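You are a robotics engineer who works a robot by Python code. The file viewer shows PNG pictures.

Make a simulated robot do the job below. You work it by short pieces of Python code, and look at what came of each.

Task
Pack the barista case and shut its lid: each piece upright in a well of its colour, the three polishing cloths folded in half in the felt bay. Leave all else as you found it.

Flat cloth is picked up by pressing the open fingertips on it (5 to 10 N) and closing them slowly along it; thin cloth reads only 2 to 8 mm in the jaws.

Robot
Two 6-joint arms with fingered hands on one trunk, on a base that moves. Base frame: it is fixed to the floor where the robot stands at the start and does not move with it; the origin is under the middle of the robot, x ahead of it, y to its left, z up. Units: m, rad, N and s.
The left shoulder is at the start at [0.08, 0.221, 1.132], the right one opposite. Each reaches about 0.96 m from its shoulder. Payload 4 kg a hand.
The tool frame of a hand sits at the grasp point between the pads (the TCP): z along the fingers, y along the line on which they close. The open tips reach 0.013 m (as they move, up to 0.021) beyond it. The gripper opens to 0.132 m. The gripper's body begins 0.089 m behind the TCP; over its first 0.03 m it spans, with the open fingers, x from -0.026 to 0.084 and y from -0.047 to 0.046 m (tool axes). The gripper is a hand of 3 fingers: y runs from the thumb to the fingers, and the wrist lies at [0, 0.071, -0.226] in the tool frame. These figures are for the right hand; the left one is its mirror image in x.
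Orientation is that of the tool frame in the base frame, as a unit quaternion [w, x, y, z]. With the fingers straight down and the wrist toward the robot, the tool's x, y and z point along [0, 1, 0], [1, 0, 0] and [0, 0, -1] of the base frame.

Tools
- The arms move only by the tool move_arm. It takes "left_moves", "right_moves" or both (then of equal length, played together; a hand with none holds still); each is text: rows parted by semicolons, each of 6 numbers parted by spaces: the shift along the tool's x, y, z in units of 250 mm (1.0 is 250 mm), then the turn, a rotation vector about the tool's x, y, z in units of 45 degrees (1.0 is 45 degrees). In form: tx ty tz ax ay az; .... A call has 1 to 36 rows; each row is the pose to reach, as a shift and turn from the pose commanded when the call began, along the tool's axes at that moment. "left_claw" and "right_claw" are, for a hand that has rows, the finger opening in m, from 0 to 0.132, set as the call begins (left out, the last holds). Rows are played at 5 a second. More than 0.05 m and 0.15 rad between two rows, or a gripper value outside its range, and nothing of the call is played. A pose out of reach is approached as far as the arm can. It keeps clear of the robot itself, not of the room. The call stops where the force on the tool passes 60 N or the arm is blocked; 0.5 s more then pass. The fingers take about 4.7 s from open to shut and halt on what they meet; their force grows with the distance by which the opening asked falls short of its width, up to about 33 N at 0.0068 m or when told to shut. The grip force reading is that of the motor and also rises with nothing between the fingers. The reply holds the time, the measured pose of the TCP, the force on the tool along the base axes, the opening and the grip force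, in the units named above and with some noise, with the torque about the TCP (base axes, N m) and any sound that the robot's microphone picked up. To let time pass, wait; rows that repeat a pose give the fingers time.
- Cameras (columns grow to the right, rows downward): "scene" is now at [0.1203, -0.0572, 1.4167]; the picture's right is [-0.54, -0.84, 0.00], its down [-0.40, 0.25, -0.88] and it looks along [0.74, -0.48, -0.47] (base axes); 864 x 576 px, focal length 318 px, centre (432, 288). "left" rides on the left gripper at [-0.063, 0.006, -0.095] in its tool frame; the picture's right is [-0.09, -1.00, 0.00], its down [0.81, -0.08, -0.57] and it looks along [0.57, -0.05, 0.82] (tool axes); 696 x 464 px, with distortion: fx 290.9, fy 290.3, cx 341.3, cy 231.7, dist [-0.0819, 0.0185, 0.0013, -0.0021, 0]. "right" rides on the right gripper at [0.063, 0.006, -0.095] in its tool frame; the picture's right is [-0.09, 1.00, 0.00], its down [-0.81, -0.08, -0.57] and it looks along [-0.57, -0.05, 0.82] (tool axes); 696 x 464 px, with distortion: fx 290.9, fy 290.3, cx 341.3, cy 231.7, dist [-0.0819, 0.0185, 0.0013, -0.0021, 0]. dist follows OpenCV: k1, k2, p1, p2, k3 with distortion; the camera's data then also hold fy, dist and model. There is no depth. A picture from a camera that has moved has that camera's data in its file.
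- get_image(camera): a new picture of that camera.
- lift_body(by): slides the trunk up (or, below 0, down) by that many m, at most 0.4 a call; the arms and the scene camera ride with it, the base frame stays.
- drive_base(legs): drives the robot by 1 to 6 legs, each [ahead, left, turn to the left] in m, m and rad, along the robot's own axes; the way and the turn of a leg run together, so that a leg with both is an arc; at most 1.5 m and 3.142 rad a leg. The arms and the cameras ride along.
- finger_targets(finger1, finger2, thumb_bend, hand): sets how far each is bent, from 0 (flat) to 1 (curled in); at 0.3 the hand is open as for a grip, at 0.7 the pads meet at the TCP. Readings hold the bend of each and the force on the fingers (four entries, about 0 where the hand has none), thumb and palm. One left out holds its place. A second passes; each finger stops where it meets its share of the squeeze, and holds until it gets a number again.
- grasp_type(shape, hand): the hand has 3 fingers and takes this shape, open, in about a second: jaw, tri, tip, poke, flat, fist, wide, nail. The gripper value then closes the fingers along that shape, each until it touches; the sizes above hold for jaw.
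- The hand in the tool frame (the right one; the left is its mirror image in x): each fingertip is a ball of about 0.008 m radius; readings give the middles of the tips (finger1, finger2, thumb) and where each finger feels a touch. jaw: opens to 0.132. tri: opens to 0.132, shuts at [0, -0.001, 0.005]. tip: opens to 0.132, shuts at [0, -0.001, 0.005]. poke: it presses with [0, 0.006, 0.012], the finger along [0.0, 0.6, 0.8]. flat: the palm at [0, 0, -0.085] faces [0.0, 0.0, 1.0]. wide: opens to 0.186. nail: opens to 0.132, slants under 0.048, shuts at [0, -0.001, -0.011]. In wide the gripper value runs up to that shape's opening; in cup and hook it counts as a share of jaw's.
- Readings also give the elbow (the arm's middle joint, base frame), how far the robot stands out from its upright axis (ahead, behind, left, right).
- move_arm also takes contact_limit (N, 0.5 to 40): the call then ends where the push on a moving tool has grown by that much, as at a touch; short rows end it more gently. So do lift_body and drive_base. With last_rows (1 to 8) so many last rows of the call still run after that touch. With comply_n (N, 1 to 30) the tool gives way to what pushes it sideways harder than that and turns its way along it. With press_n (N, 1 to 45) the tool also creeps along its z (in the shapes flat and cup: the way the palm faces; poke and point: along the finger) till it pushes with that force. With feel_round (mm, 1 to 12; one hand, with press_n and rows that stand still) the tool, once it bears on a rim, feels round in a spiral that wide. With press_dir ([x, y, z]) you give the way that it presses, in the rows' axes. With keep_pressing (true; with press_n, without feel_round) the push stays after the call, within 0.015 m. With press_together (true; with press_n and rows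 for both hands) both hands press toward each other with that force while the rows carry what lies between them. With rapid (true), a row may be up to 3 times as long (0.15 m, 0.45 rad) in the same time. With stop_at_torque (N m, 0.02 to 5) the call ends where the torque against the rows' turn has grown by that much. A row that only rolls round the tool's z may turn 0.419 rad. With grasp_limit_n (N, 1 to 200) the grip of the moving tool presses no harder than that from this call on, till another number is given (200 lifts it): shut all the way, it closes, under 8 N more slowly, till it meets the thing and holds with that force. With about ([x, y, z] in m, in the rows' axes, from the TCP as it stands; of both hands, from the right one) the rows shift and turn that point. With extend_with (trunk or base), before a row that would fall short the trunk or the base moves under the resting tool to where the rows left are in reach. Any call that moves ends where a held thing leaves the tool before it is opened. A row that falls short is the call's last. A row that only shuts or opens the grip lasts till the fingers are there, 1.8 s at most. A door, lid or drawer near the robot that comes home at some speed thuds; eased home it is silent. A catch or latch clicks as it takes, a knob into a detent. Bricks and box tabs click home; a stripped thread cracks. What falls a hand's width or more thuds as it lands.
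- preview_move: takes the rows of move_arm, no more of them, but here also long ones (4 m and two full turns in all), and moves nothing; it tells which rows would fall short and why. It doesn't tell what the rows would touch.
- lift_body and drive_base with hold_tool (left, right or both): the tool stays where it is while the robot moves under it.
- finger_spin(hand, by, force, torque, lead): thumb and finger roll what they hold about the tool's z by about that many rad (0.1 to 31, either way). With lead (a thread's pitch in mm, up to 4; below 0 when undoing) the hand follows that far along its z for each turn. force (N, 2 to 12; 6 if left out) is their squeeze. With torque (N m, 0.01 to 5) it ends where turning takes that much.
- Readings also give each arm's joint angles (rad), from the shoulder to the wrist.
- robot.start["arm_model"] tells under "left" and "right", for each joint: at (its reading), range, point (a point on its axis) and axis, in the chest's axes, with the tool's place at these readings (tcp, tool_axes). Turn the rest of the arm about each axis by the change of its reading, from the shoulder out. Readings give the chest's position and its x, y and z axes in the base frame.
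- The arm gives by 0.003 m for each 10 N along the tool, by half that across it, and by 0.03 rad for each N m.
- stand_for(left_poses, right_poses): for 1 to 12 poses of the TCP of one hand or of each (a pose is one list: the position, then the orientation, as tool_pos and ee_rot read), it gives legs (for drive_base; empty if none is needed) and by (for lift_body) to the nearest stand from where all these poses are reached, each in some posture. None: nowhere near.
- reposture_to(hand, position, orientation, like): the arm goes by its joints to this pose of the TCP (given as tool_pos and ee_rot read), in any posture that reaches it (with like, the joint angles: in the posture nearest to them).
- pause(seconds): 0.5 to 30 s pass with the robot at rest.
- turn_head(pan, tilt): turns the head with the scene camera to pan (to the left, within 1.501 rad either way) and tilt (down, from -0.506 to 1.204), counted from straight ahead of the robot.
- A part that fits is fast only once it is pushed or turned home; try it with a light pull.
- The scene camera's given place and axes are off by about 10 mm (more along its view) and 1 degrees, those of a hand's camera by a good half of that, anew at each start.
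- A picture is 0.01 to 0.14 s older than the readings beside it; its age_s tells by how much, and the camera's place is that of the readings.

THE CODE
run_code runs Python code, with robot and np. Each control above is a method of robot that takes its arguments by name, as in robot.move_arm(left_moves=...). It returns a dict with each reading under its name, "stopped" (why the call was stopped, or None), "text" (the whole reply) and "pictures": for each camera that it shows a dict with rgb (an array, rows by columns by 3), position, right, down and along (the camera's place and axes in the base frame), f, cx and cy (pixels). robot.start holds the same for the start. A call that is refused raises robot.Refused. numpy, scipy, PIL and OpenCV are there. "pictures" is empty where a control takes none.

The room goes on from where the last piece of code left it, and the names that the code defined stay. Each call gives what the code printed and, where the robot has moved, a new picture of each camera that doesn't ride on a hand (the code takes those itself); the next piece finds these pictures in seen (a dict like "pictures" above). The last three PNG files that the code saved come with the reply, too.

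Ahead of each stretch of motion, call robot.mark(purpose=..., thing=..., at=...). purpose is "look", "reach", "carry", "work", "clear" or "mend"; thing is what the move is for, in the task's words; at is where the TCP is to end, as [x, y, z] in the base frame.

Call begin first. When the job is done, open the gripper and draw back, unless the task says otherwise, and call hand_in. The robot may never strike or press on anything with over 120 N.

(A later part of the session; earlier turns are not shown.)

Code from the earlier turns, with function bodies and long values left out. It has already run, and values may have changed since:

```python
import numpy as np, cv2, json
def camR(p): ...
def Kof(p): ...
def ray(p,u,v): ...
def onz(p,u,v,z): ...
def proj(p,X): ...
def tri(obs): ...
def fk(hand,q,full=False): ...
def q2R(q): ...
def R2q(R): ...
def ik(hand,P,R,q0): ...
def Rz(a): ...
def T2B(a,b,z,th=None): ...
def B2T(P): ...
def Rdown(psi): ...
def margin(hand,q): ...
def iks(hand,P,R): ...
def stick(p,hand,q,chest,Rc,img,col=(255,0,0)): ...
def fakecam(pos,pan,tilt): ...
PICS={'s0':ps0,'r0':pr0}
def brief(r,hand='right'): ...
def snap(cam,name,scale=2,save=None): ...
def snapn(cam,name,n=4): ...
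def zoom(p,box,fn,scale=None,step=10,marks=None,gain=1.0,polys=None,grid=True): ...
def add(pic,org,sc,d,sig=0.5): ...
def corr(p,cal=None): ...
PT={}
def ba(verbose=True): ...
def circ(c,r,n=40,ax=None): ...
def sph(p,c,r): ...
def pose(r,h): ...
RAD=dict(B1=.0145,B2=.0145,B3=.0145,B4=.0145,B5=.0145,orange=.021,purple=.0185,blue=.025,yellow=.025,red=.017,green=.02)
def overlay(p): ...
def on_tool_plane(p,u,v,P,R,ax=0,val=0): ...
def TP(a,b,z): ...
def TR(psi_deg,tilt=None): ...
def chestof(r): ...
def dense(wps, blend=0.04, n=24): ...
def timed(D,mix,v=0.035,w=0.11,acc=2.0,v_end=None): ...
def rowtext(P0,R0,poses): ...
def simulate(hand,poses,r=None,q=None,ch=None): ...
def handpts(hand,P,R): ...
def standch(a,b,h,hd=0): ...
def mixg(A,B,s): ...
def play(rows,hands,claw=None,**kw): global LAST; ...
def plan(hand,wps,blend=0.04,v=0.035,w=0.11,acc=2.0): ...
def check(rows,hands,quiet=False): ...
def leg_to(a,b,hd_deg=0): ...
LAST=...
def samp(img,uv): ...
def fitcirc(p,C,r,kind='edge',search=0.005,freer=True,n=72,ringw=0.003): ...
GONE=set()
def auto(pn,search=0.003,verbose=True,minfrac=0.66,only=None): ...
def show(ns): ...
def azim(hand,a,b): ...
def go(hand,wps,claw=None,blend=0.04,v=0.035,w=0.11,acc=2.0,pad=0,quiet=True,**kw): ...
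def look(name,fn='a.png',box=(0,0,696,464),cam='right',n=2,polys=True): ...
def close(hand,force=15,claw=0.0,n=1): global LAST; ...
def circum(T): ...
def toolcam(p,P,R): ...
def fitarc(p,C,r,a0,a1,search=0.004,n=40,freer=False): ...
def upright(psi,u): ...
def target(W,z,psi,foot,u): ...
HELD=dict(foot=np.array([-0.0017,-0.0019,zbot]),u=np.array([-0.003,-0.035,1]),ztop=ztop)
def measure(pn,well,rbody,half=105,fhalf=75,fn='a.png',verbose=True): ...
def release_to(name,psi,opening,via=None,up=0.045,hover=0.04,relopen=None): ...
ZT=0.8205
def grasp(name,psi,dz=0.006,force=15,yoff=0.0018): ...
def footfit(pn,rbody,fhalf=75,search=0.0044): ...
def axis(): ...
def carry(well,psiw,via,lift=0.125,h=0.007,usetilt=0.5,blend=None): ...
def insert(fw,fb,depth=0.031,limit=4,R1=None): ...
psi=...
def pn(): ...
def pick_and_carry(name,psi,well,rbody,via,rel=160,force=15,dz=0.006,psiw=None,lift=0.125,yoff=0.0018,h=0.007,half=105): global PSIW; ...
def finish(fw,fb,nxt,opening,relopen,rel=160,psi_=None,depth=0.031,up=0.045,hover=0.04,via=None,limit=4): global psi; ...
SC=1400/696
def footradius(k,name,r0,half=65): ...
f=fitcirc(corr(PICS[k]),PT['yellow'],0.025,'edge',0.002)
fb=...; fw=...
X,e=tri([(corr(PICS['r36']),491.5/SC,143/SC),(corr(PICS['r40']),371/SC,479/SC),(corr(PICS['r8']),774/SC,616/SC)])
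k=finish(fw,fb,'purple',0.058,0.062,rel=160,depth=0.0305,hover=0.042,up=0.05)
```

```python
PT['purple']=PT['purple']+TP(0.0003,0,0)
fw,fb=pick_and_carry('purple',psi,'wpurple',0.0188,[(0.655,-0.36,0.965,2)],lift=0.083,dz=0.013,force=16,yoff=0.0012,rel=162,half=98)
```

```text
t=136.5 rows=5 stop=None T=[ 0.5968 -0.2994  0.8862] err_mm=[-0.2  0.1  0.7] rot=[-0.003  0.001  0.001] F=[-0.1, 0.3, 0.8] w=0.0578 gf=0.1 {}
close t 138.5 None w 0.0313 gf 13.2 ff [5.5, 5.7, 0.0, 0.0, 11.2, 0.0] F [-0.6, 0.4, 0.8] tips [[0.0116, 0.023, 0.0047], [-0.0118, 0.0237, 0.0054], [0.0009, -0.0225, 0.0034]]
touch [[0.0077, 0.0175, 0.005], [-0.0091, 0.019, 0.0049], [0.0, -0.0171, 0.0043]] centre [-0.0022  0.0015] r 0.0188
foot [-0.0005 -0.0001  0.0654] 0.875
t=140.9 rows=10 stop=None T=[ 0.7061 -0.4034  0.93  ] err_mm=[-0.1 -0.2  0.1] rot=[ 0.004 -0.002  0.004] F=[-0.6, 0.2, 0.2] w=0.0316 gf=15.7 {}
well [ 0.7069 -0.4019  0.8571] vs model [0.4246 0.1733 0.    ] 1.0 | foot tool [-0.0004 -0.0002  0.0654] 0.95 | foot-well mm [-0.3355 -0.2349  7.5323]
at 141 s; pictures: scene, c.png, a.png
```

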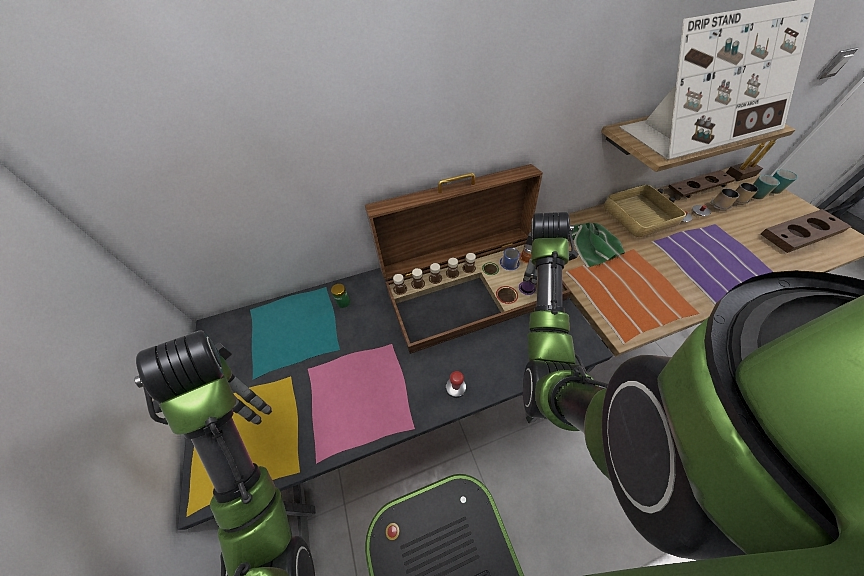

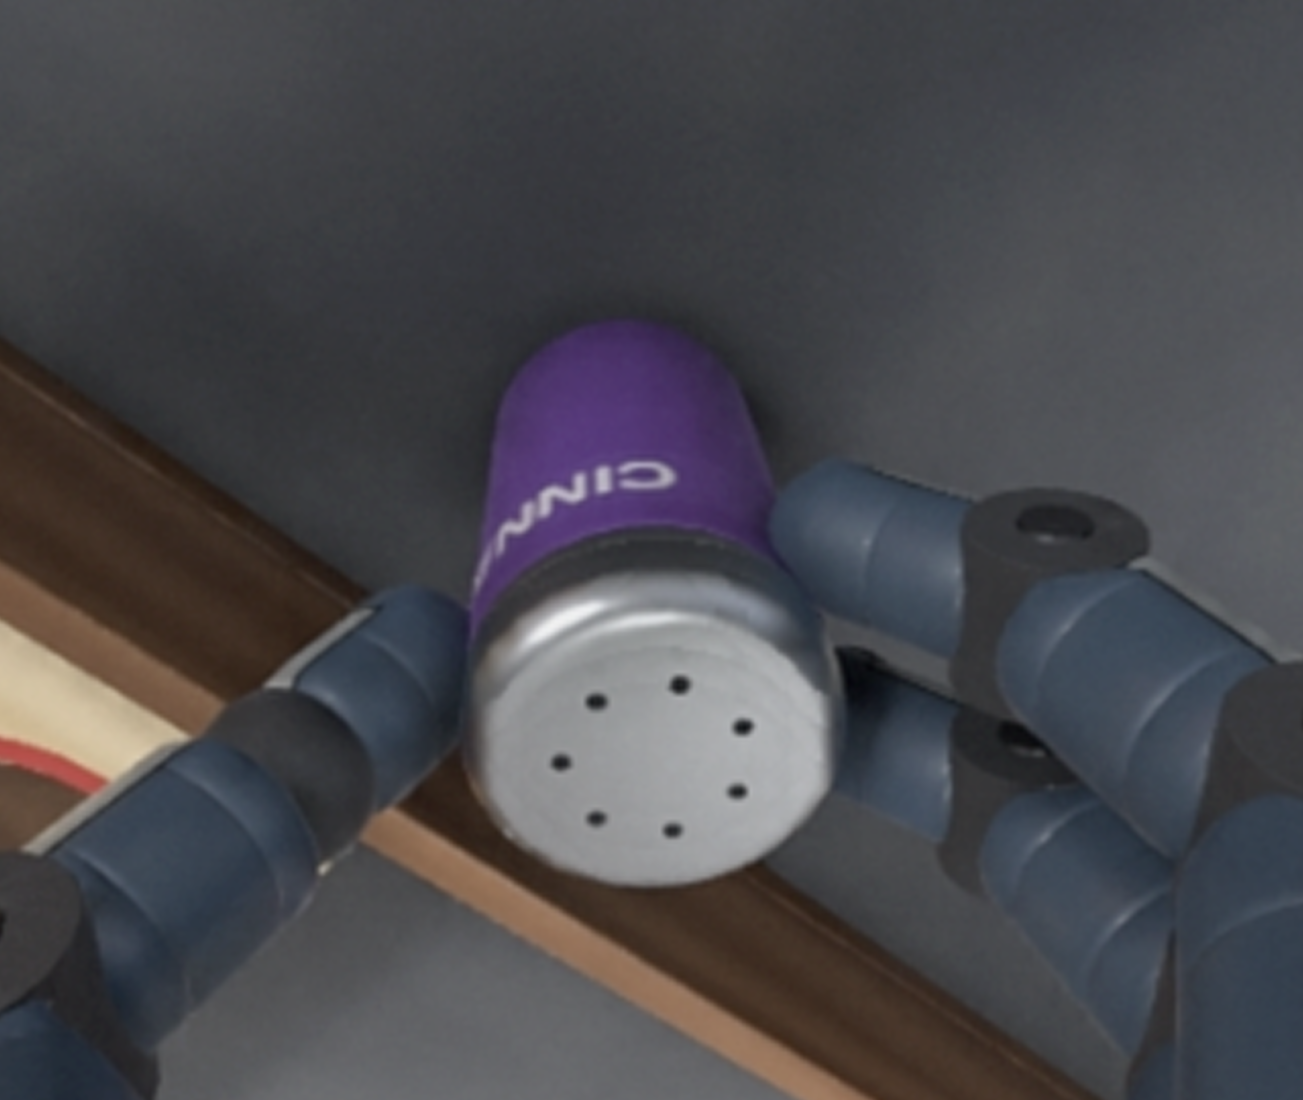

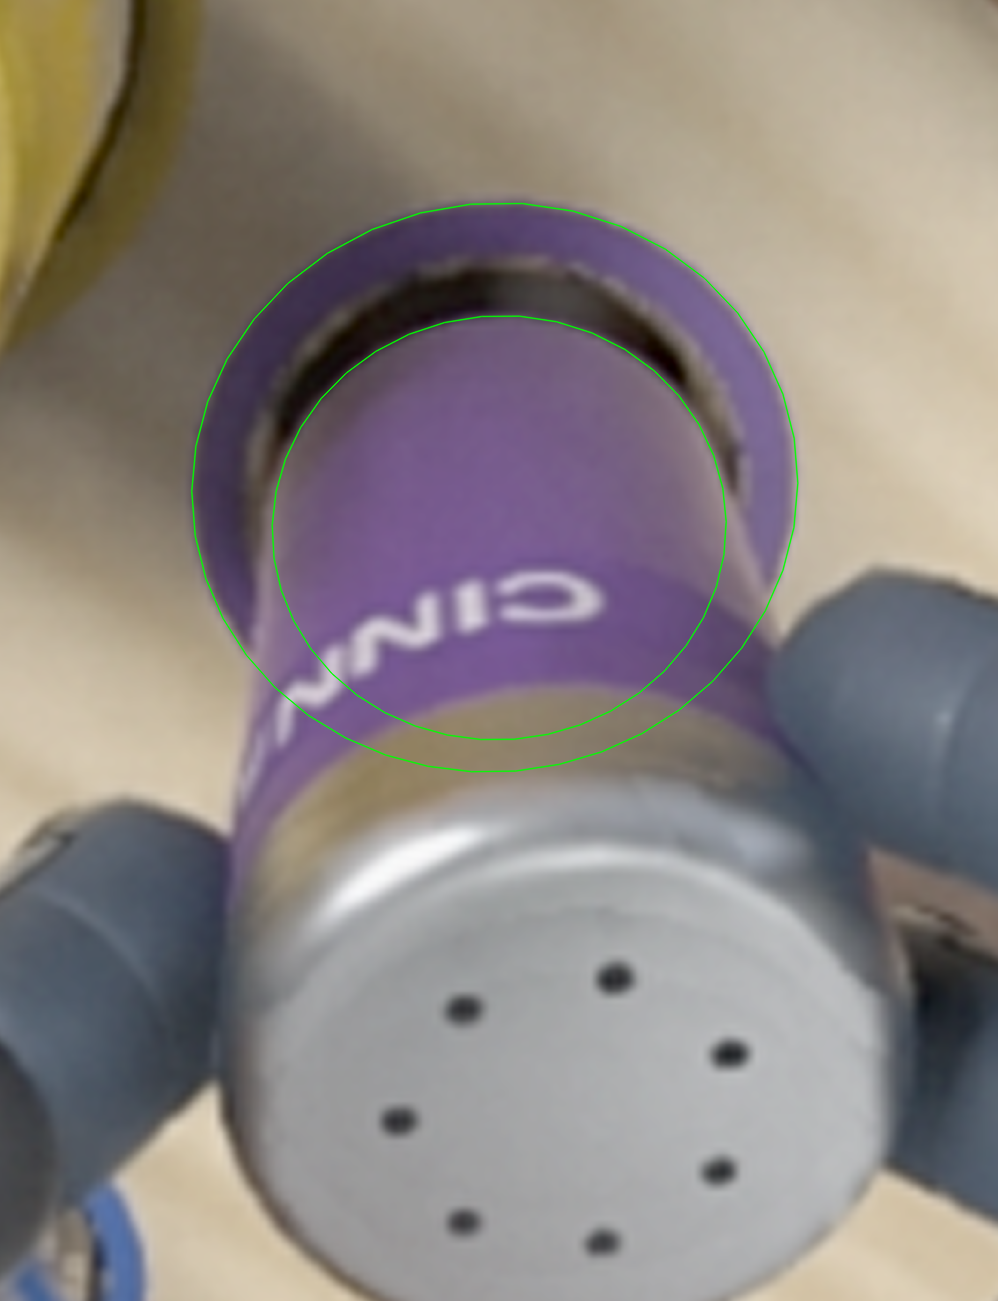

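```python
# base disc of the tamper
for zz in (0.829,0.832,0.835):
    for kk in ('r32','r24','r28'):
        pc=corr(PICS[kk]); d=pc['position']-TP(.507,-.083,0); ang=np.degrees(np.arctan2(d[1],d[0]))
        f=fitarc(pc,TP(.507,-.083,zz),0.026,ang-110,ang+110,search=0.006,n=60,freer=True); print(zz,kk,B2T(f['C']),round(f['r'],4),round(f['frac'],2))
def redmask(p):
    im=p['rgb'].astype(float); return (im[...,0]>1.45*im[...,1])&(im[...,0]>60)&(im[...,1]<1.25*im[...,2])
C=TP(.507,-.083,0)
for kk in ('r8','r24','r44'):
    pc=corr(PICS[kk]); m=redmask(pc).astype(float)[...,None].repeat(3,2); d=C-pc['position']; d[2]=0; d/=np.linalg.norm(d); e=np.array([-d[1],d[0],0]); out=[]
    for z in np.arange(0.845,0.912,0.005):
        s=np.arange(-.025,.025,.0003); v=samp(m,proj(pc,C+[0,0,z]+np.outer(s,e)))[:,0]>.5
        out.append(f'{z:.3f}:[{s[v].min()*1000:.0f},{s[v].max()*1000:.0f}]' if v.any() else f'{z:.3f}:-')
    print(kk,B2T(e)[:2].round(2),' '.join(out))
pc=corr(PICS['r8']); zoom(pc,(570,220,696,340),'a.png',polys=[proj(pc,circ(C+[0,0,z],r)) for z,r in((ZT,.026),(.832,.026),(.89,.016),(.9,.012))],grid=False,gain=1.3)
```

```text
0.829 r32 [ 0.5056 -0.0806  0.829 ] 0.0263 0.97
0.829 r24 [ 0.5056 -0.0805  0.829 ] 0.0261 0.88
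0.829 r28 [ 0.5058 -0.0814  0.829 ] 0.0256 0.68
0.832 r32 [ 0.5066 -0.0812  0.832 ] 0.0259 0.97
0.832 r24 [ 0.5061 -0.0852  0.832 ] 0.0257 0.88
0.832 r28 [ 0.5066 -0.083   0.832 ] 0.0253 0.68
0.835 r32 [ 0.5076 -0.0818  0.835 ] 0.0256 0.97
0.835 r24 [ 0.5066 -0.0898  0.835 ] 0.0254 0.88
0.835 r28 [ 0.5075 -0.0846  0.835 ] 0.0249 0.68
r8 [-0.99  0.16] 0.845:[5,8] 0.850:[2,8] 0.855:[2,12] 0.860:[-3,11] 0.865:[-12,14] 0.870:[-13,15] 0.875:[-14,17] 0.880:[-15,17] 0.885:[-16,18] 0.890:[-15,19] 0.895:[-15,18] 0.900:[-12,14] 0.905:- 0.910:-
r24 [-0.99 -0.1 ] 0.845:[-10,12] 0.850:[-10,13] 0.855:[-10,13] 0.860:[-11,13] 0.865:[-11,14] 0.870:[-13,16] 0.875:[-14,17] 0.880:[-15,18] 0.885:[-15,20] 0.890:[-16,25] 0.895:[-15,25] 0.900:[-11,25] 0.905:[1,25] 0.910:[8,25]
r44 [-0.99 -0.15] 0.845:[-4,11] 0.850:[-3,12] 0.855:[-4,13] 0.860:[-5,13] 0.865:[-9,14] 0.870:[-13,16] 0.875:[-14,16] 0.880:[-15,18] 0.885:[-15,18] 0.890:[-16,18] 0.895:[-15,18] 0.900:[-13,15] 0.905:[-7,8] 0.910:-
at 141 s; pictures: a.png
```

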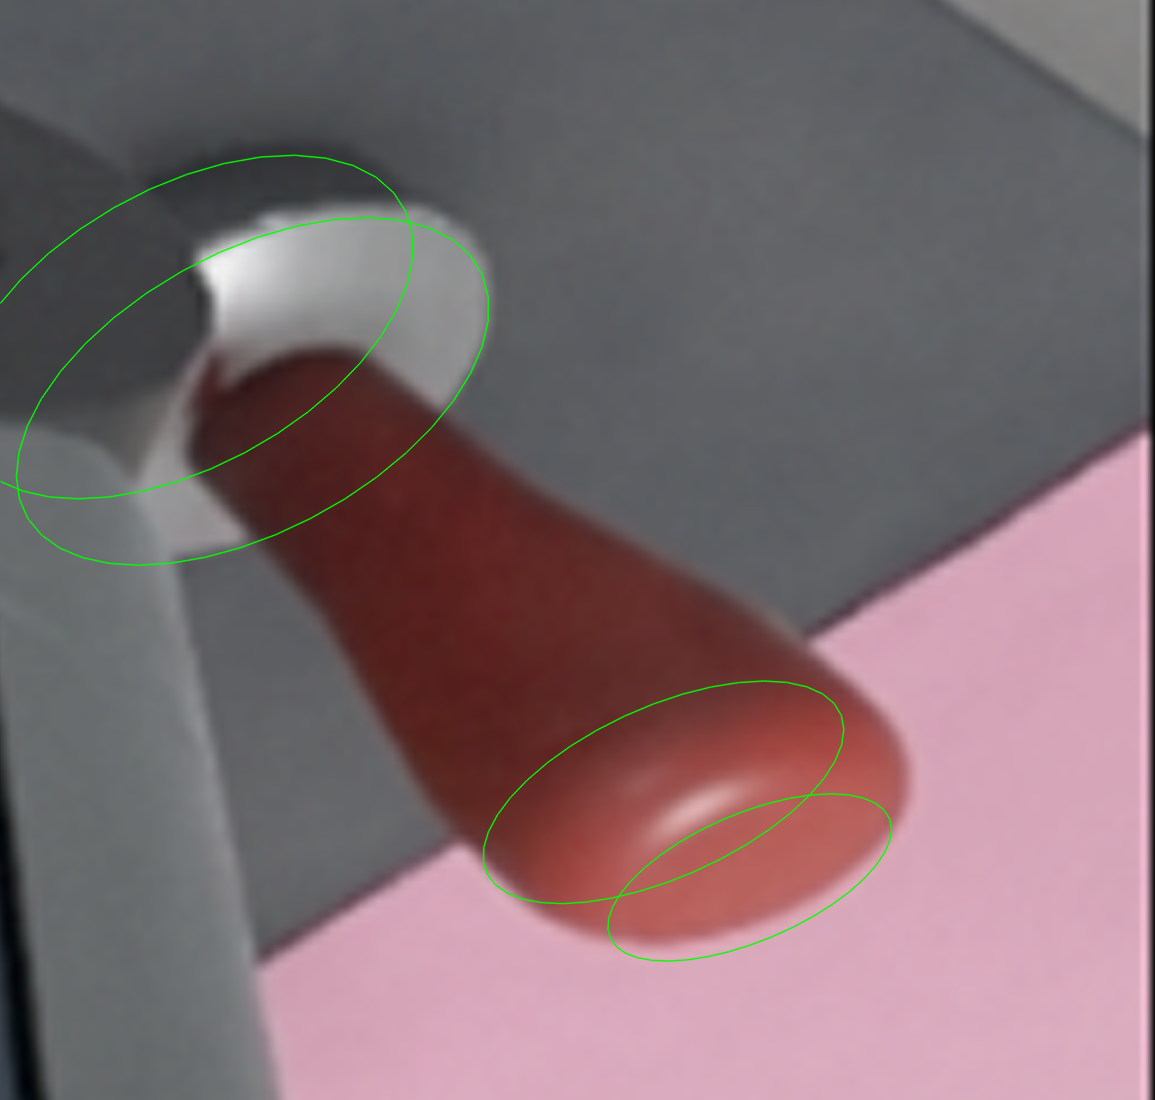

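```python
PT['red']=TP(0.5056,-0.0806,0.899); RAD['red']=0.012
k=finish(fw,fb,'red',0.054,0.052,rel=156,depth=0.0305,hover=0.042,up=0.055)
pc=corr(PICS[k]); d=pc['position']-PT['red']; ang=np.degrees(np.arctan2(d[1],d[0]))
f=fitarc(pc,np.r_[PT['red'][:2],0.829],0.0262,ang-110,ang+110,search=0.003,n=60); print(B2T(f['C']),f['frac'])
```

```text
insert t 143.7 stopped in row 9 (right hand): the force on the tool changed by as much as was asked; the commanded pose now lies on the row's line, as far along as the tool got | depth 0.0293 xy err [0.6 0.4] F [-0.6, 0.9, 2.2] [[0.0087, 0.0181, 0.0049], [-0.0098, 0.0195, 0.0055], [0.0006, -0.0172, 0.0026]]
psi 166.13365466311458
open 145.1 0.052 [0.0, 0.0, 0.1, 0.1, 0.1, 0.0]
t=148.9 rows=13 stop=None T=[ 0.5089 -0.0807  0.9414] err_mm=[1.2 0.4 0.4] rot=[-0.002  0.004 -0.004] F=[-0.5, -0.3, 1.4] w=0.0537 gf=0.1 {}
r48 
[ 0.5064 -0.0806  0.829 ] 0.95
at 149 s; pictures: scene, b.png, a.png
```

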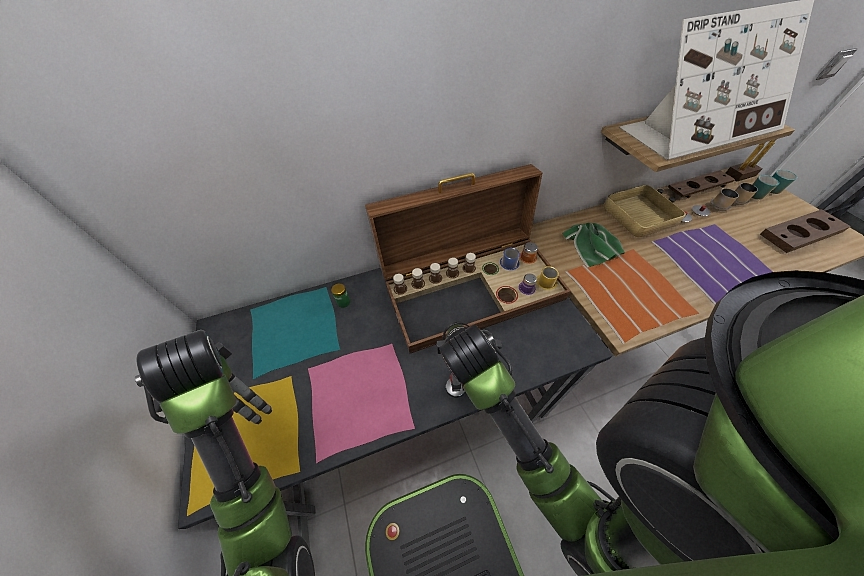

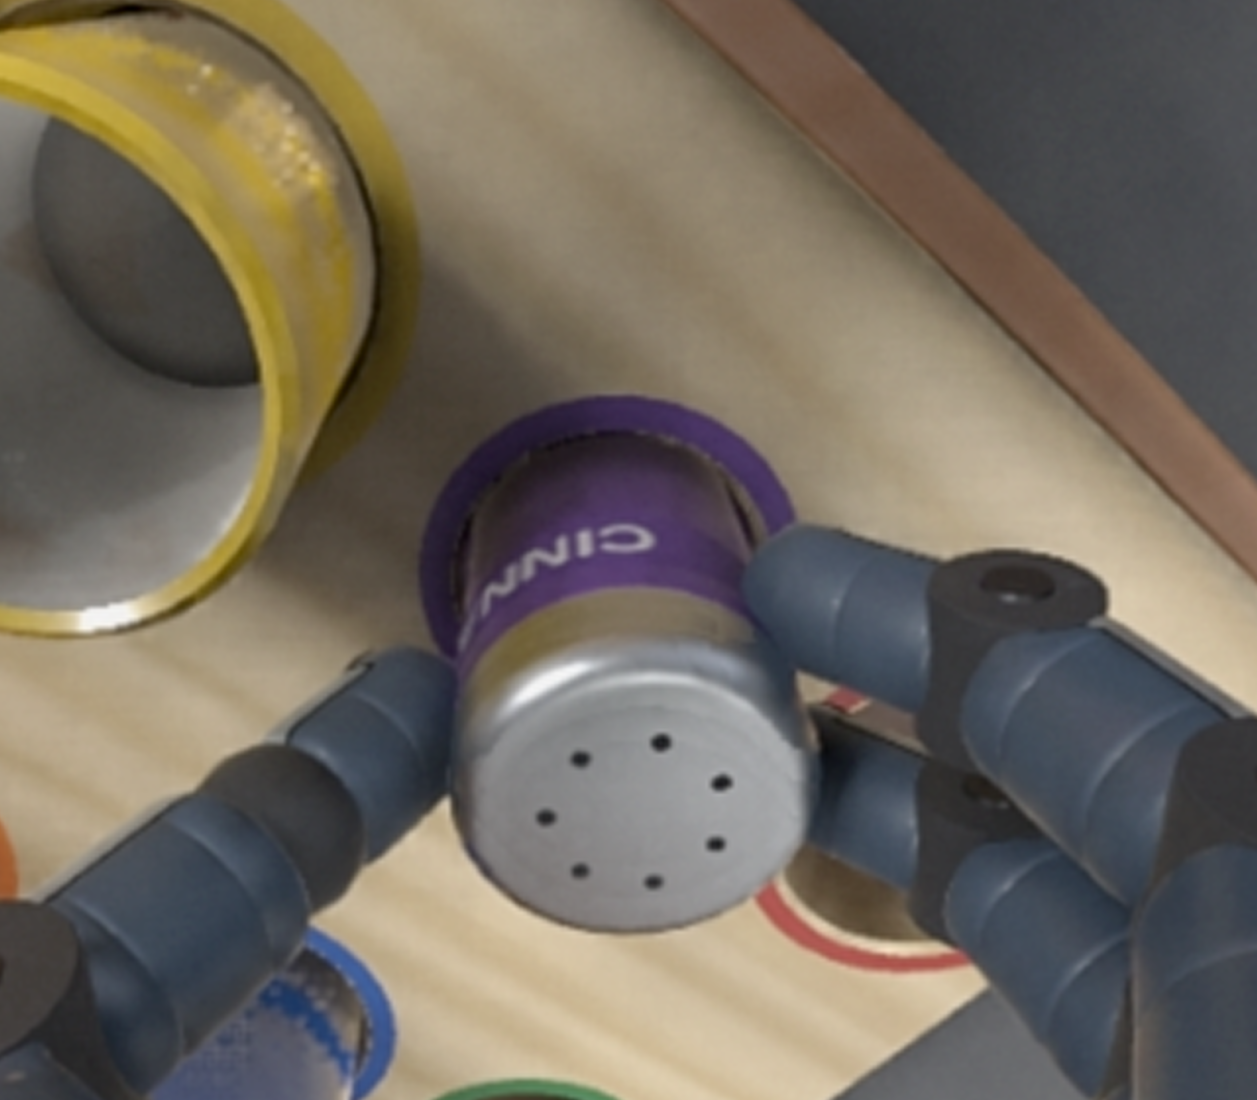

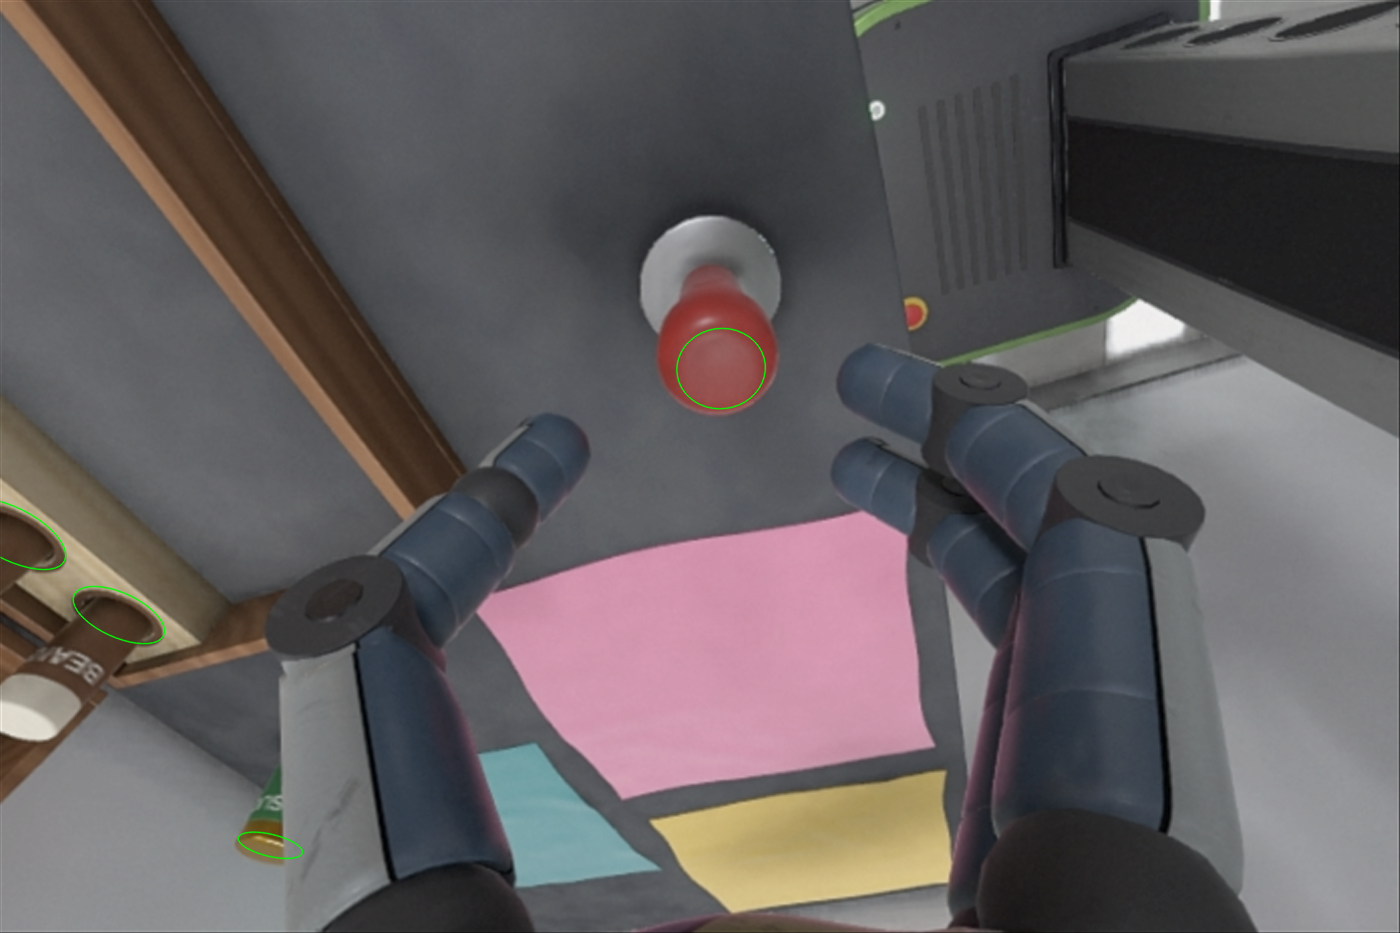

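```python
PT['red']=np.r_[f['C'][:2],0.899]
grasp('red',psi,dz=0.011,force=22,yoff=0.0012)
HELD['c']=(HELD['c']+np.array([-0.0005,0.0012]))/2; HELD['foot'][:2]=HELD['c']
def discfit(k):
    P,R=pose(LAST,'right'); tc=toolcam(corr(PICS[k]),P,R); f=fitarc(tc,HELD['foot']-[0,0,0.0085],0.0262,-100,100,search=0.0036,n=60); return f
k=pn(); look(k,'c.png',box=(200,60,520,330),polys=False); fb=discfit(k); print(fb['C'],fb['frac'])
if fb['frac']>0.6: HELD['foot'][:2]=fb['C'][:2]
wa,wb,_=B2T(PT['wred']); PSIW=azim('right',wa,wb)+160
r=carry('wred',PSIW,lambda Pt,Rt:[(TP(0.62,-0.225,0.965),TR(PSIW+10)),(Pt+TP(-0.015,0.015,0.02),Rt)],lift=0.07)
k=pn(); look(k,fn=None); HELD['pic']=k; HELD['well']='wred'
fw,fb=measure(k,'wred',0.0262,half=100); fd=discfit(k); print('disc',fd['C'],fd['frac'],LAST['right_touch'])
```

```text
t=150.3 rows=5 stop=None T=[ 0.5079 -0.0805  0.8877] err_mm=[ 0.3  0.4 -0.3] rot=[ 0.004 -0.007 -0.004] F=[-1.2, 0.8, 1.1] w=0.0537 gf=0.1 {}
close t 152.2 None w 0.0282 gf 21.7 ff [10.0, 9.1, 0.1, 0.1, 19.3, 0.0] F [-0.6, 0.1, 0.3] tips [[0.0128, 0.0219, 0.0047], [-0.0118, 0.0228, 0.0042], [-0.0005, -0.02, 0.0019]]
touch [[0.0084, 0.0176, 0.0037], [-0.0082, 0.0174, 0.0029], [0.0001, -0.0133, 0.0013]] centre [0.0003 0.0032] r 0.0165
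[0.0003 0.0016 0.0581] 0.8166666666666667
t=155.8 rows=14 stop=None T=[ 0.7089 -0.3338  0.9316] err_mm=[1.6 0.2 0.5] rot=[-0.002  0.003  0.003] F=[-0.9, -0.5, -1.7] w=0.0282 gf=21.6 {}
well [ 0.7061 -0.3322  0.8571] vs model [0.3266 0.5805 0.    ] 1.0 | foot tool [0.0006 0.0006 0.0666] 0.8 | foot-well mm [ 1.591  -1.4655  7.8651]
disc [0.0026 0.0005 0.0581] 0.6666666666666666 [[0.0076, 0.0175, 0.0045], [-0.0091, 0.0172, 0.0035], [-0.0001, -0.0141, 0.0029]]
at 156 s; pictures: scene, c.png, a.png
```

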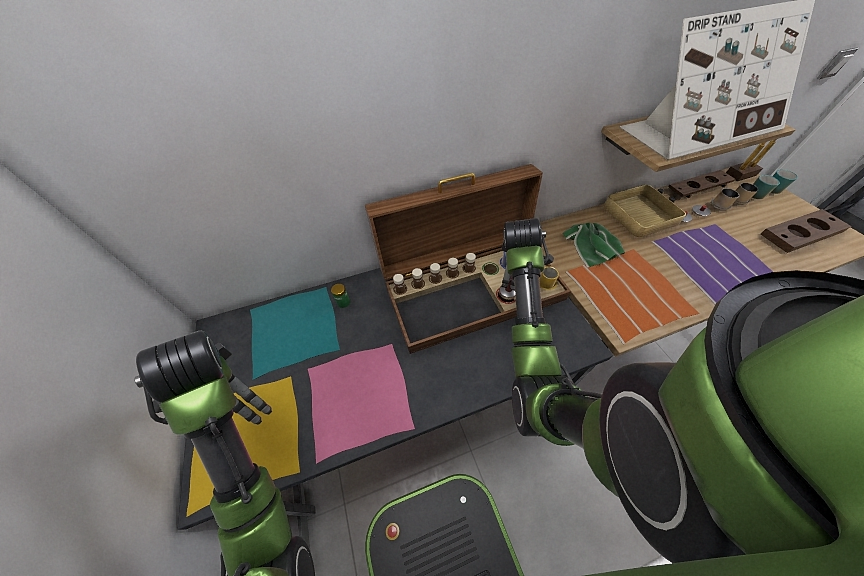

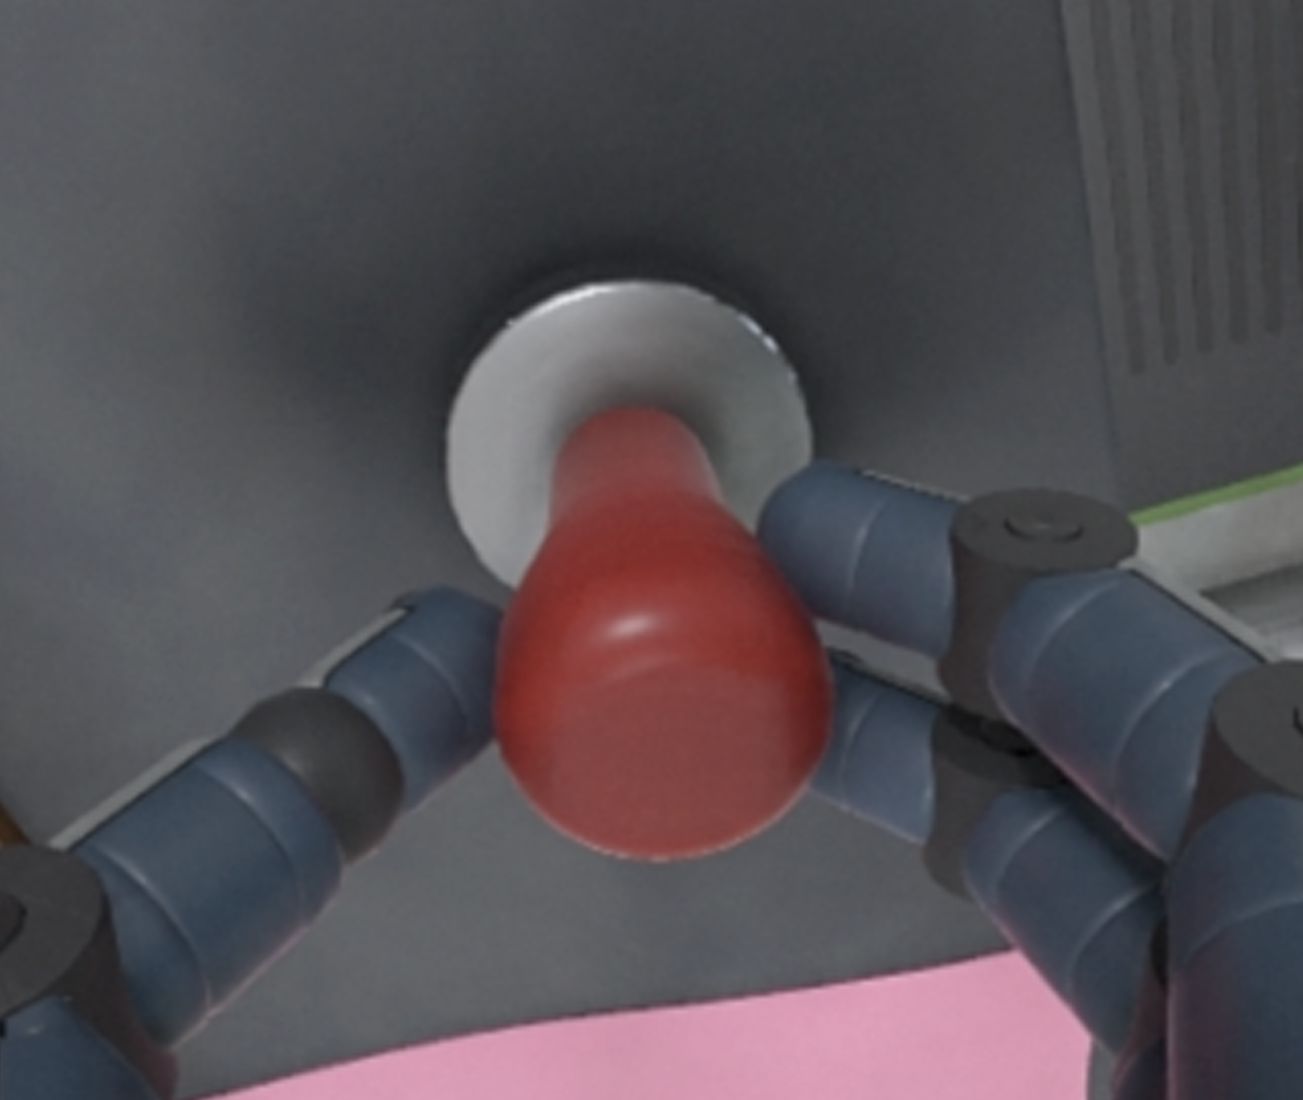

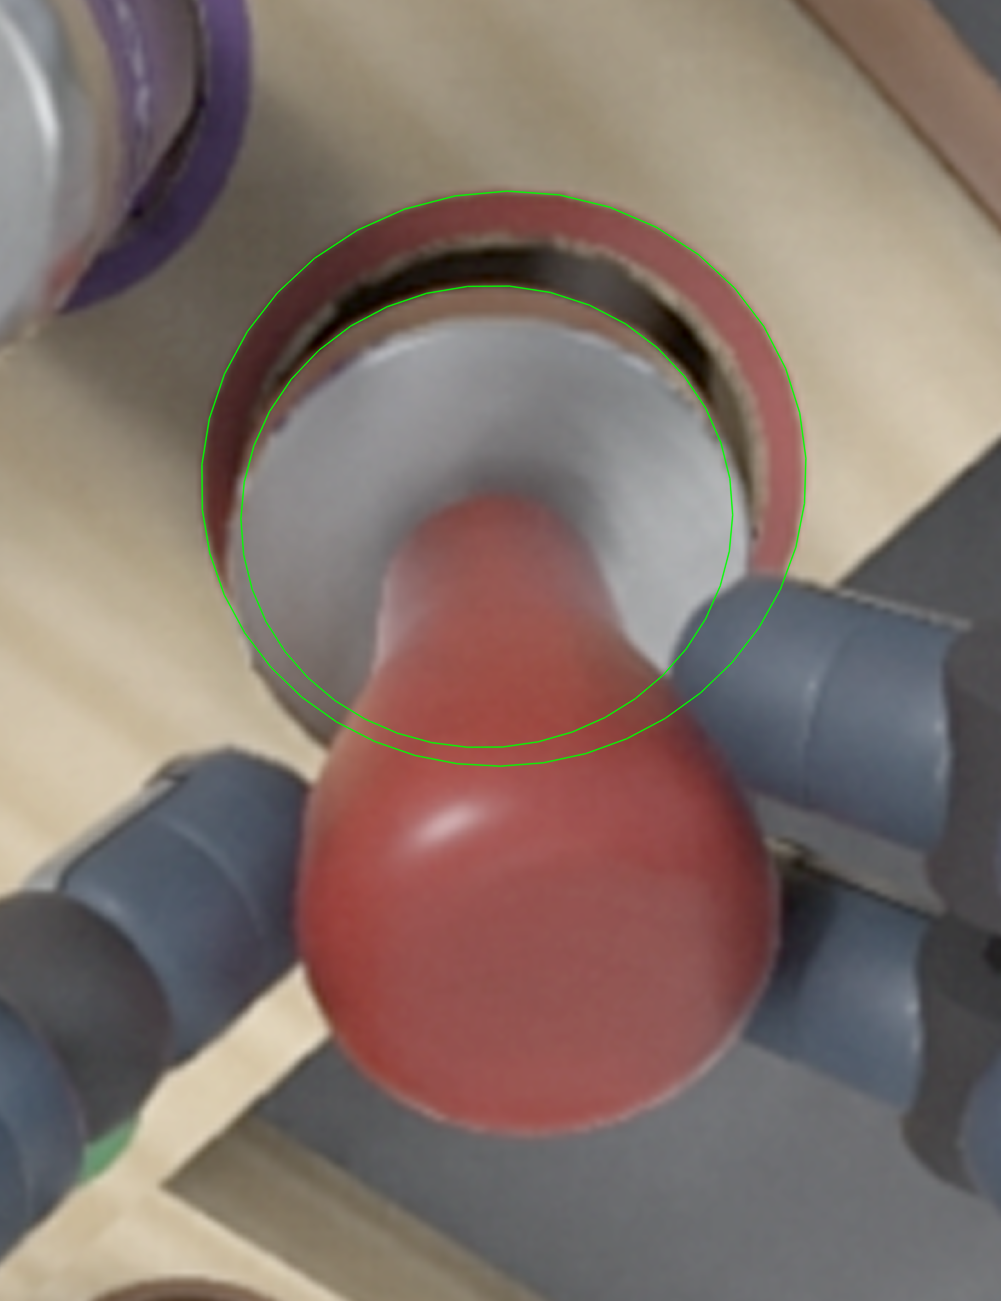

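```python
finish(fw,fb,None,None,None,depth=0.0305,limit=5)
print(LAST['right_wrist_force'])
ba(); show(['green','pFR','pFL','pBL','pBR','tFR','tFL','tBL','tBR','yFR','yFL','yBL','yBR','tabBL','bayBR','FLt','FLb','FRt','hL','hR','hdL','hdR','lidLr','lidLb','lidRb','wgreen'])
```

```text
insert t 158.1 None | depth 0.0293 xy err [-0.3  0.6] F [-0.4, 1.0, -1.4] [[0.0085, 0.0163, 0.0031], [-0.0099, 0.0174, 0.0032], [0.0, -0.0147, 0.0019]]
[-0.4, 1.0, -1.4]
cost 65.80047605656048 n 708
{'scene': array([ 0.0025,  0.0061,  0.0055, -0.0051, -0.0196,  0.0103]), 'right': array([-0.0046,  0.0002, -0.0098,  0.0023, -0.0044, -0.0061]), 'left': array([-0.0006, -0.0016,  0.0078,  0.0019, -0.005 , -0.0001])}
  res s1 FLt [0.1397 1.6067]
sd [0.0013 0.0018 0.0016 0.0016 0.0016 0.0013 0.0005 0.0013 0.0018 0.0011 0.001  0.0011 0.0014 0.0018 0.0019 0.0022 0.0023 0.0019]
green [0.8811 0.1458 0.8935]; pFR [0.4452 0.0492 0.8217]; pFL [0.4528 0.2885 0.8213]; pBL [0.6959 0.2795 0.8223]; pBR [0.6883 0.0398 0.8218]; tFR [0.7217 0.1853 0.8218]; tFL [0.7173 0.4246 0.8214]; tBL [0.9597 0.4286 0.8217]; tBR [0.9644 0.1896 0.8221]; yFR [0.4477 0.3248 0.8217]; yFL [0.4463 0.5637 0.8217]; yBL [0.6899 0.5645 0.8217]; yBR [0.6909 0.3245 0.8216]; tabBL [0.9755 0.5842 0.8217]; bayBR [ 0.8139 -0.2955  0.8572]; FLt [0.6407 0.0019 0.8655]; FLb [0.6407 0.0014 0.8216]; FRt [ 0.6454 -0.5142  0.8647]; hL [ 0.8802 -0.0838  0.8687]; hR [ 0.8827 -0.4247  0.8693]; hdL [ 0.9374 -0.2031  1.1343]; hdR [ 0.9433 -0.3032  1.1318]; lidLr [0.9073 0.0031 1.1043]; lidLb [0.9674 0.0038 1.0982]; lidRb [ 0.9694 -0.5102  1.0992]; wgreen [ 0.8172 -0.3315  0.8578]
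at 158 s; pictures: scene, b.png
```

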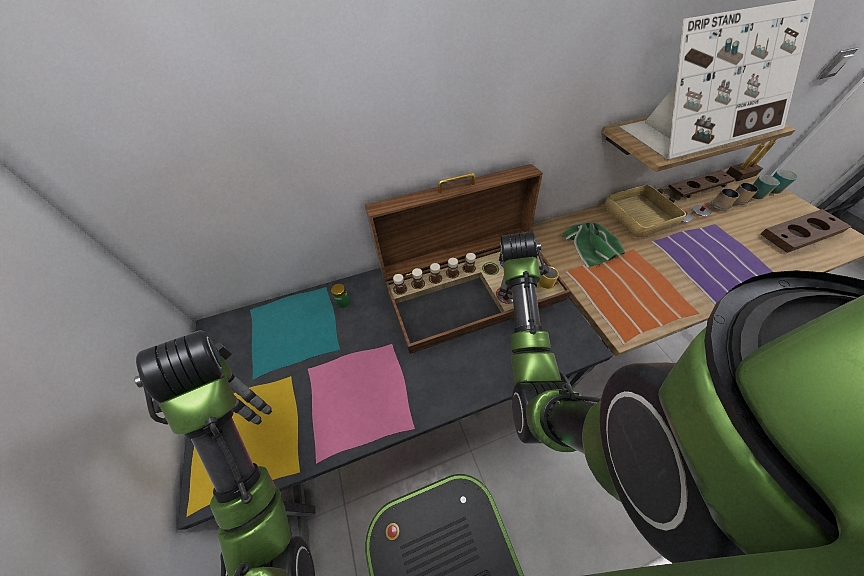

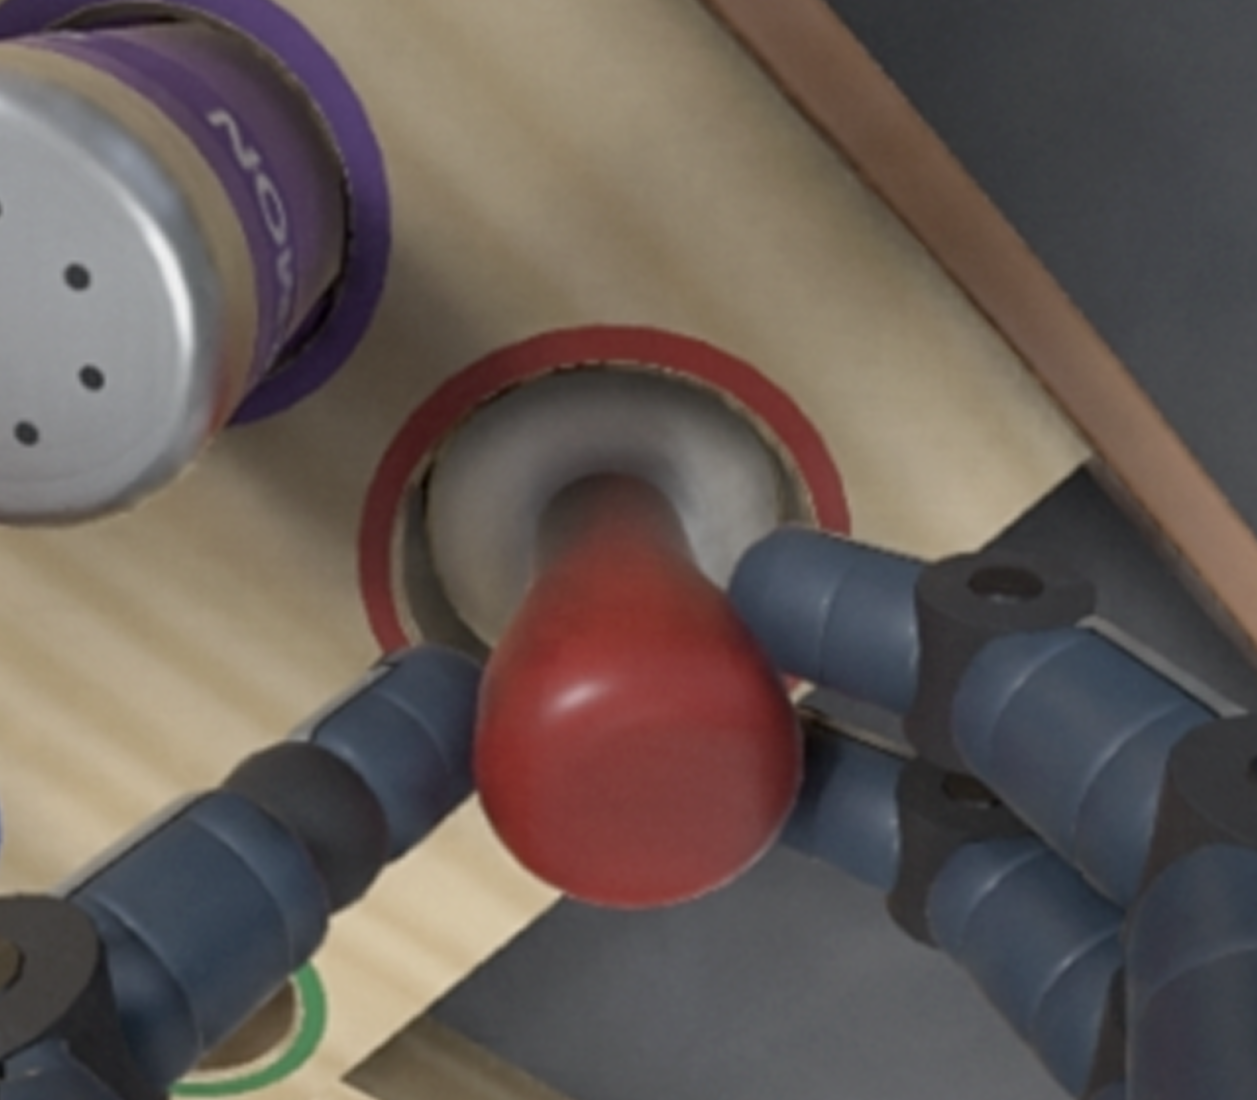

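```python
P,R=pose(LAST,'right')
robot.mark(purpose='clear',thing='red tamper',at=P.tolist())
r=play([[(P,R)]],['right'],claw=0.05); print(r['right_grip_width'],r['right_finger forces'])
GONE.add('wred')
robot.mark(purpose='reach',thing='green jar',at=(PT['green']-[0,0,.012]).tolist())
r=go('right',[(P+[0,0,0.07],R),(TP(0.77,0.0,0.965),TR(172))],claw=0.062,v=0.04,w=0.12)
LAST=robot.drive_base(legs=[leg_to(0.165,0.16)]); print(LAST['stopped'],B2T(LAST['chest position']),LAST['robot x, y, heading'],LAST['stands out']); brief(LAST,'both')
a,b,z=B2T(PT['green']); psi=azim('right',a,b)+158; print(psi)
Rg=TR(psi); Pg=TP(a,b,z+0.042)-Rg@np.array([0,0.001,0])
r=go('right',[(Pg+TP(-0.01,-0.01,0.015),Rg),(Pg,Rg)],blend=0.02)
k=pn(); pc=look(k)
f=fitcirc(pc,PT['green'],0.02,'edge',0.005); print(f,B2T(f['C']) if f else None)
f1=footradius(k,'green',0.0203)
```

```text
0.0496 [0.0, 0.1, 0.0, 0.0, 0.1, 0.0]
t=163.0 rows=12 stop=None T=[0.7697 0.0005 0.9641] err_mm=[-0.3  0.5 -0.9] rot=[0.001 0.002 0.001] F=[-1.1, 0.6, 0.1] w=0.0615 gf=0.1 {}
None [0.1663 0.1579 1.4117] [0.2007, 0.1049, -0.29] [0.71, 0.29, 0.35, 0.31]
t 164.9 stopped None
left T [0.613  0.4281 1.0299] F [1.2, 1.1, 0.8] w 0.1319 gf 0.1 q [0.037, 0.009, 0.0, 2.361, -0.335, -1.73, -2.78]
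right T [0.7963 0.067  0.9644] F [-0.8, 0.8, 1.1] w 0.0615 gf 0.1 q [-0.283, 0.384, 0.0, 1.632, -0.271, -1.368, -2.754]
176.16762979774956
t=166.6 rows=6 stop=None T=[0.8821 0.1473 0.9355] err_mm=[-0.   1.6 -0. ] rot=[0.003 0.003 0.   ] F=[-0.3, 0.4, 0.7] w=0.0615 gf=0.0 {}
{'C': array([ 0.8871, -0.1083,  0.8935]), 'r': np.float64(0.0201646732132582), 'uv': array([351.9647, 184.1778]), 'frac': np.float64(0.8194444444444444), 'rms': 0.19760600269607015} [0.8816 0.1466 0.8935]
foot arc: offset along view -1.16 mm [0.0007 0.0011 0.    ] 0.975
at 167 s; pictures: scene, a.png
```

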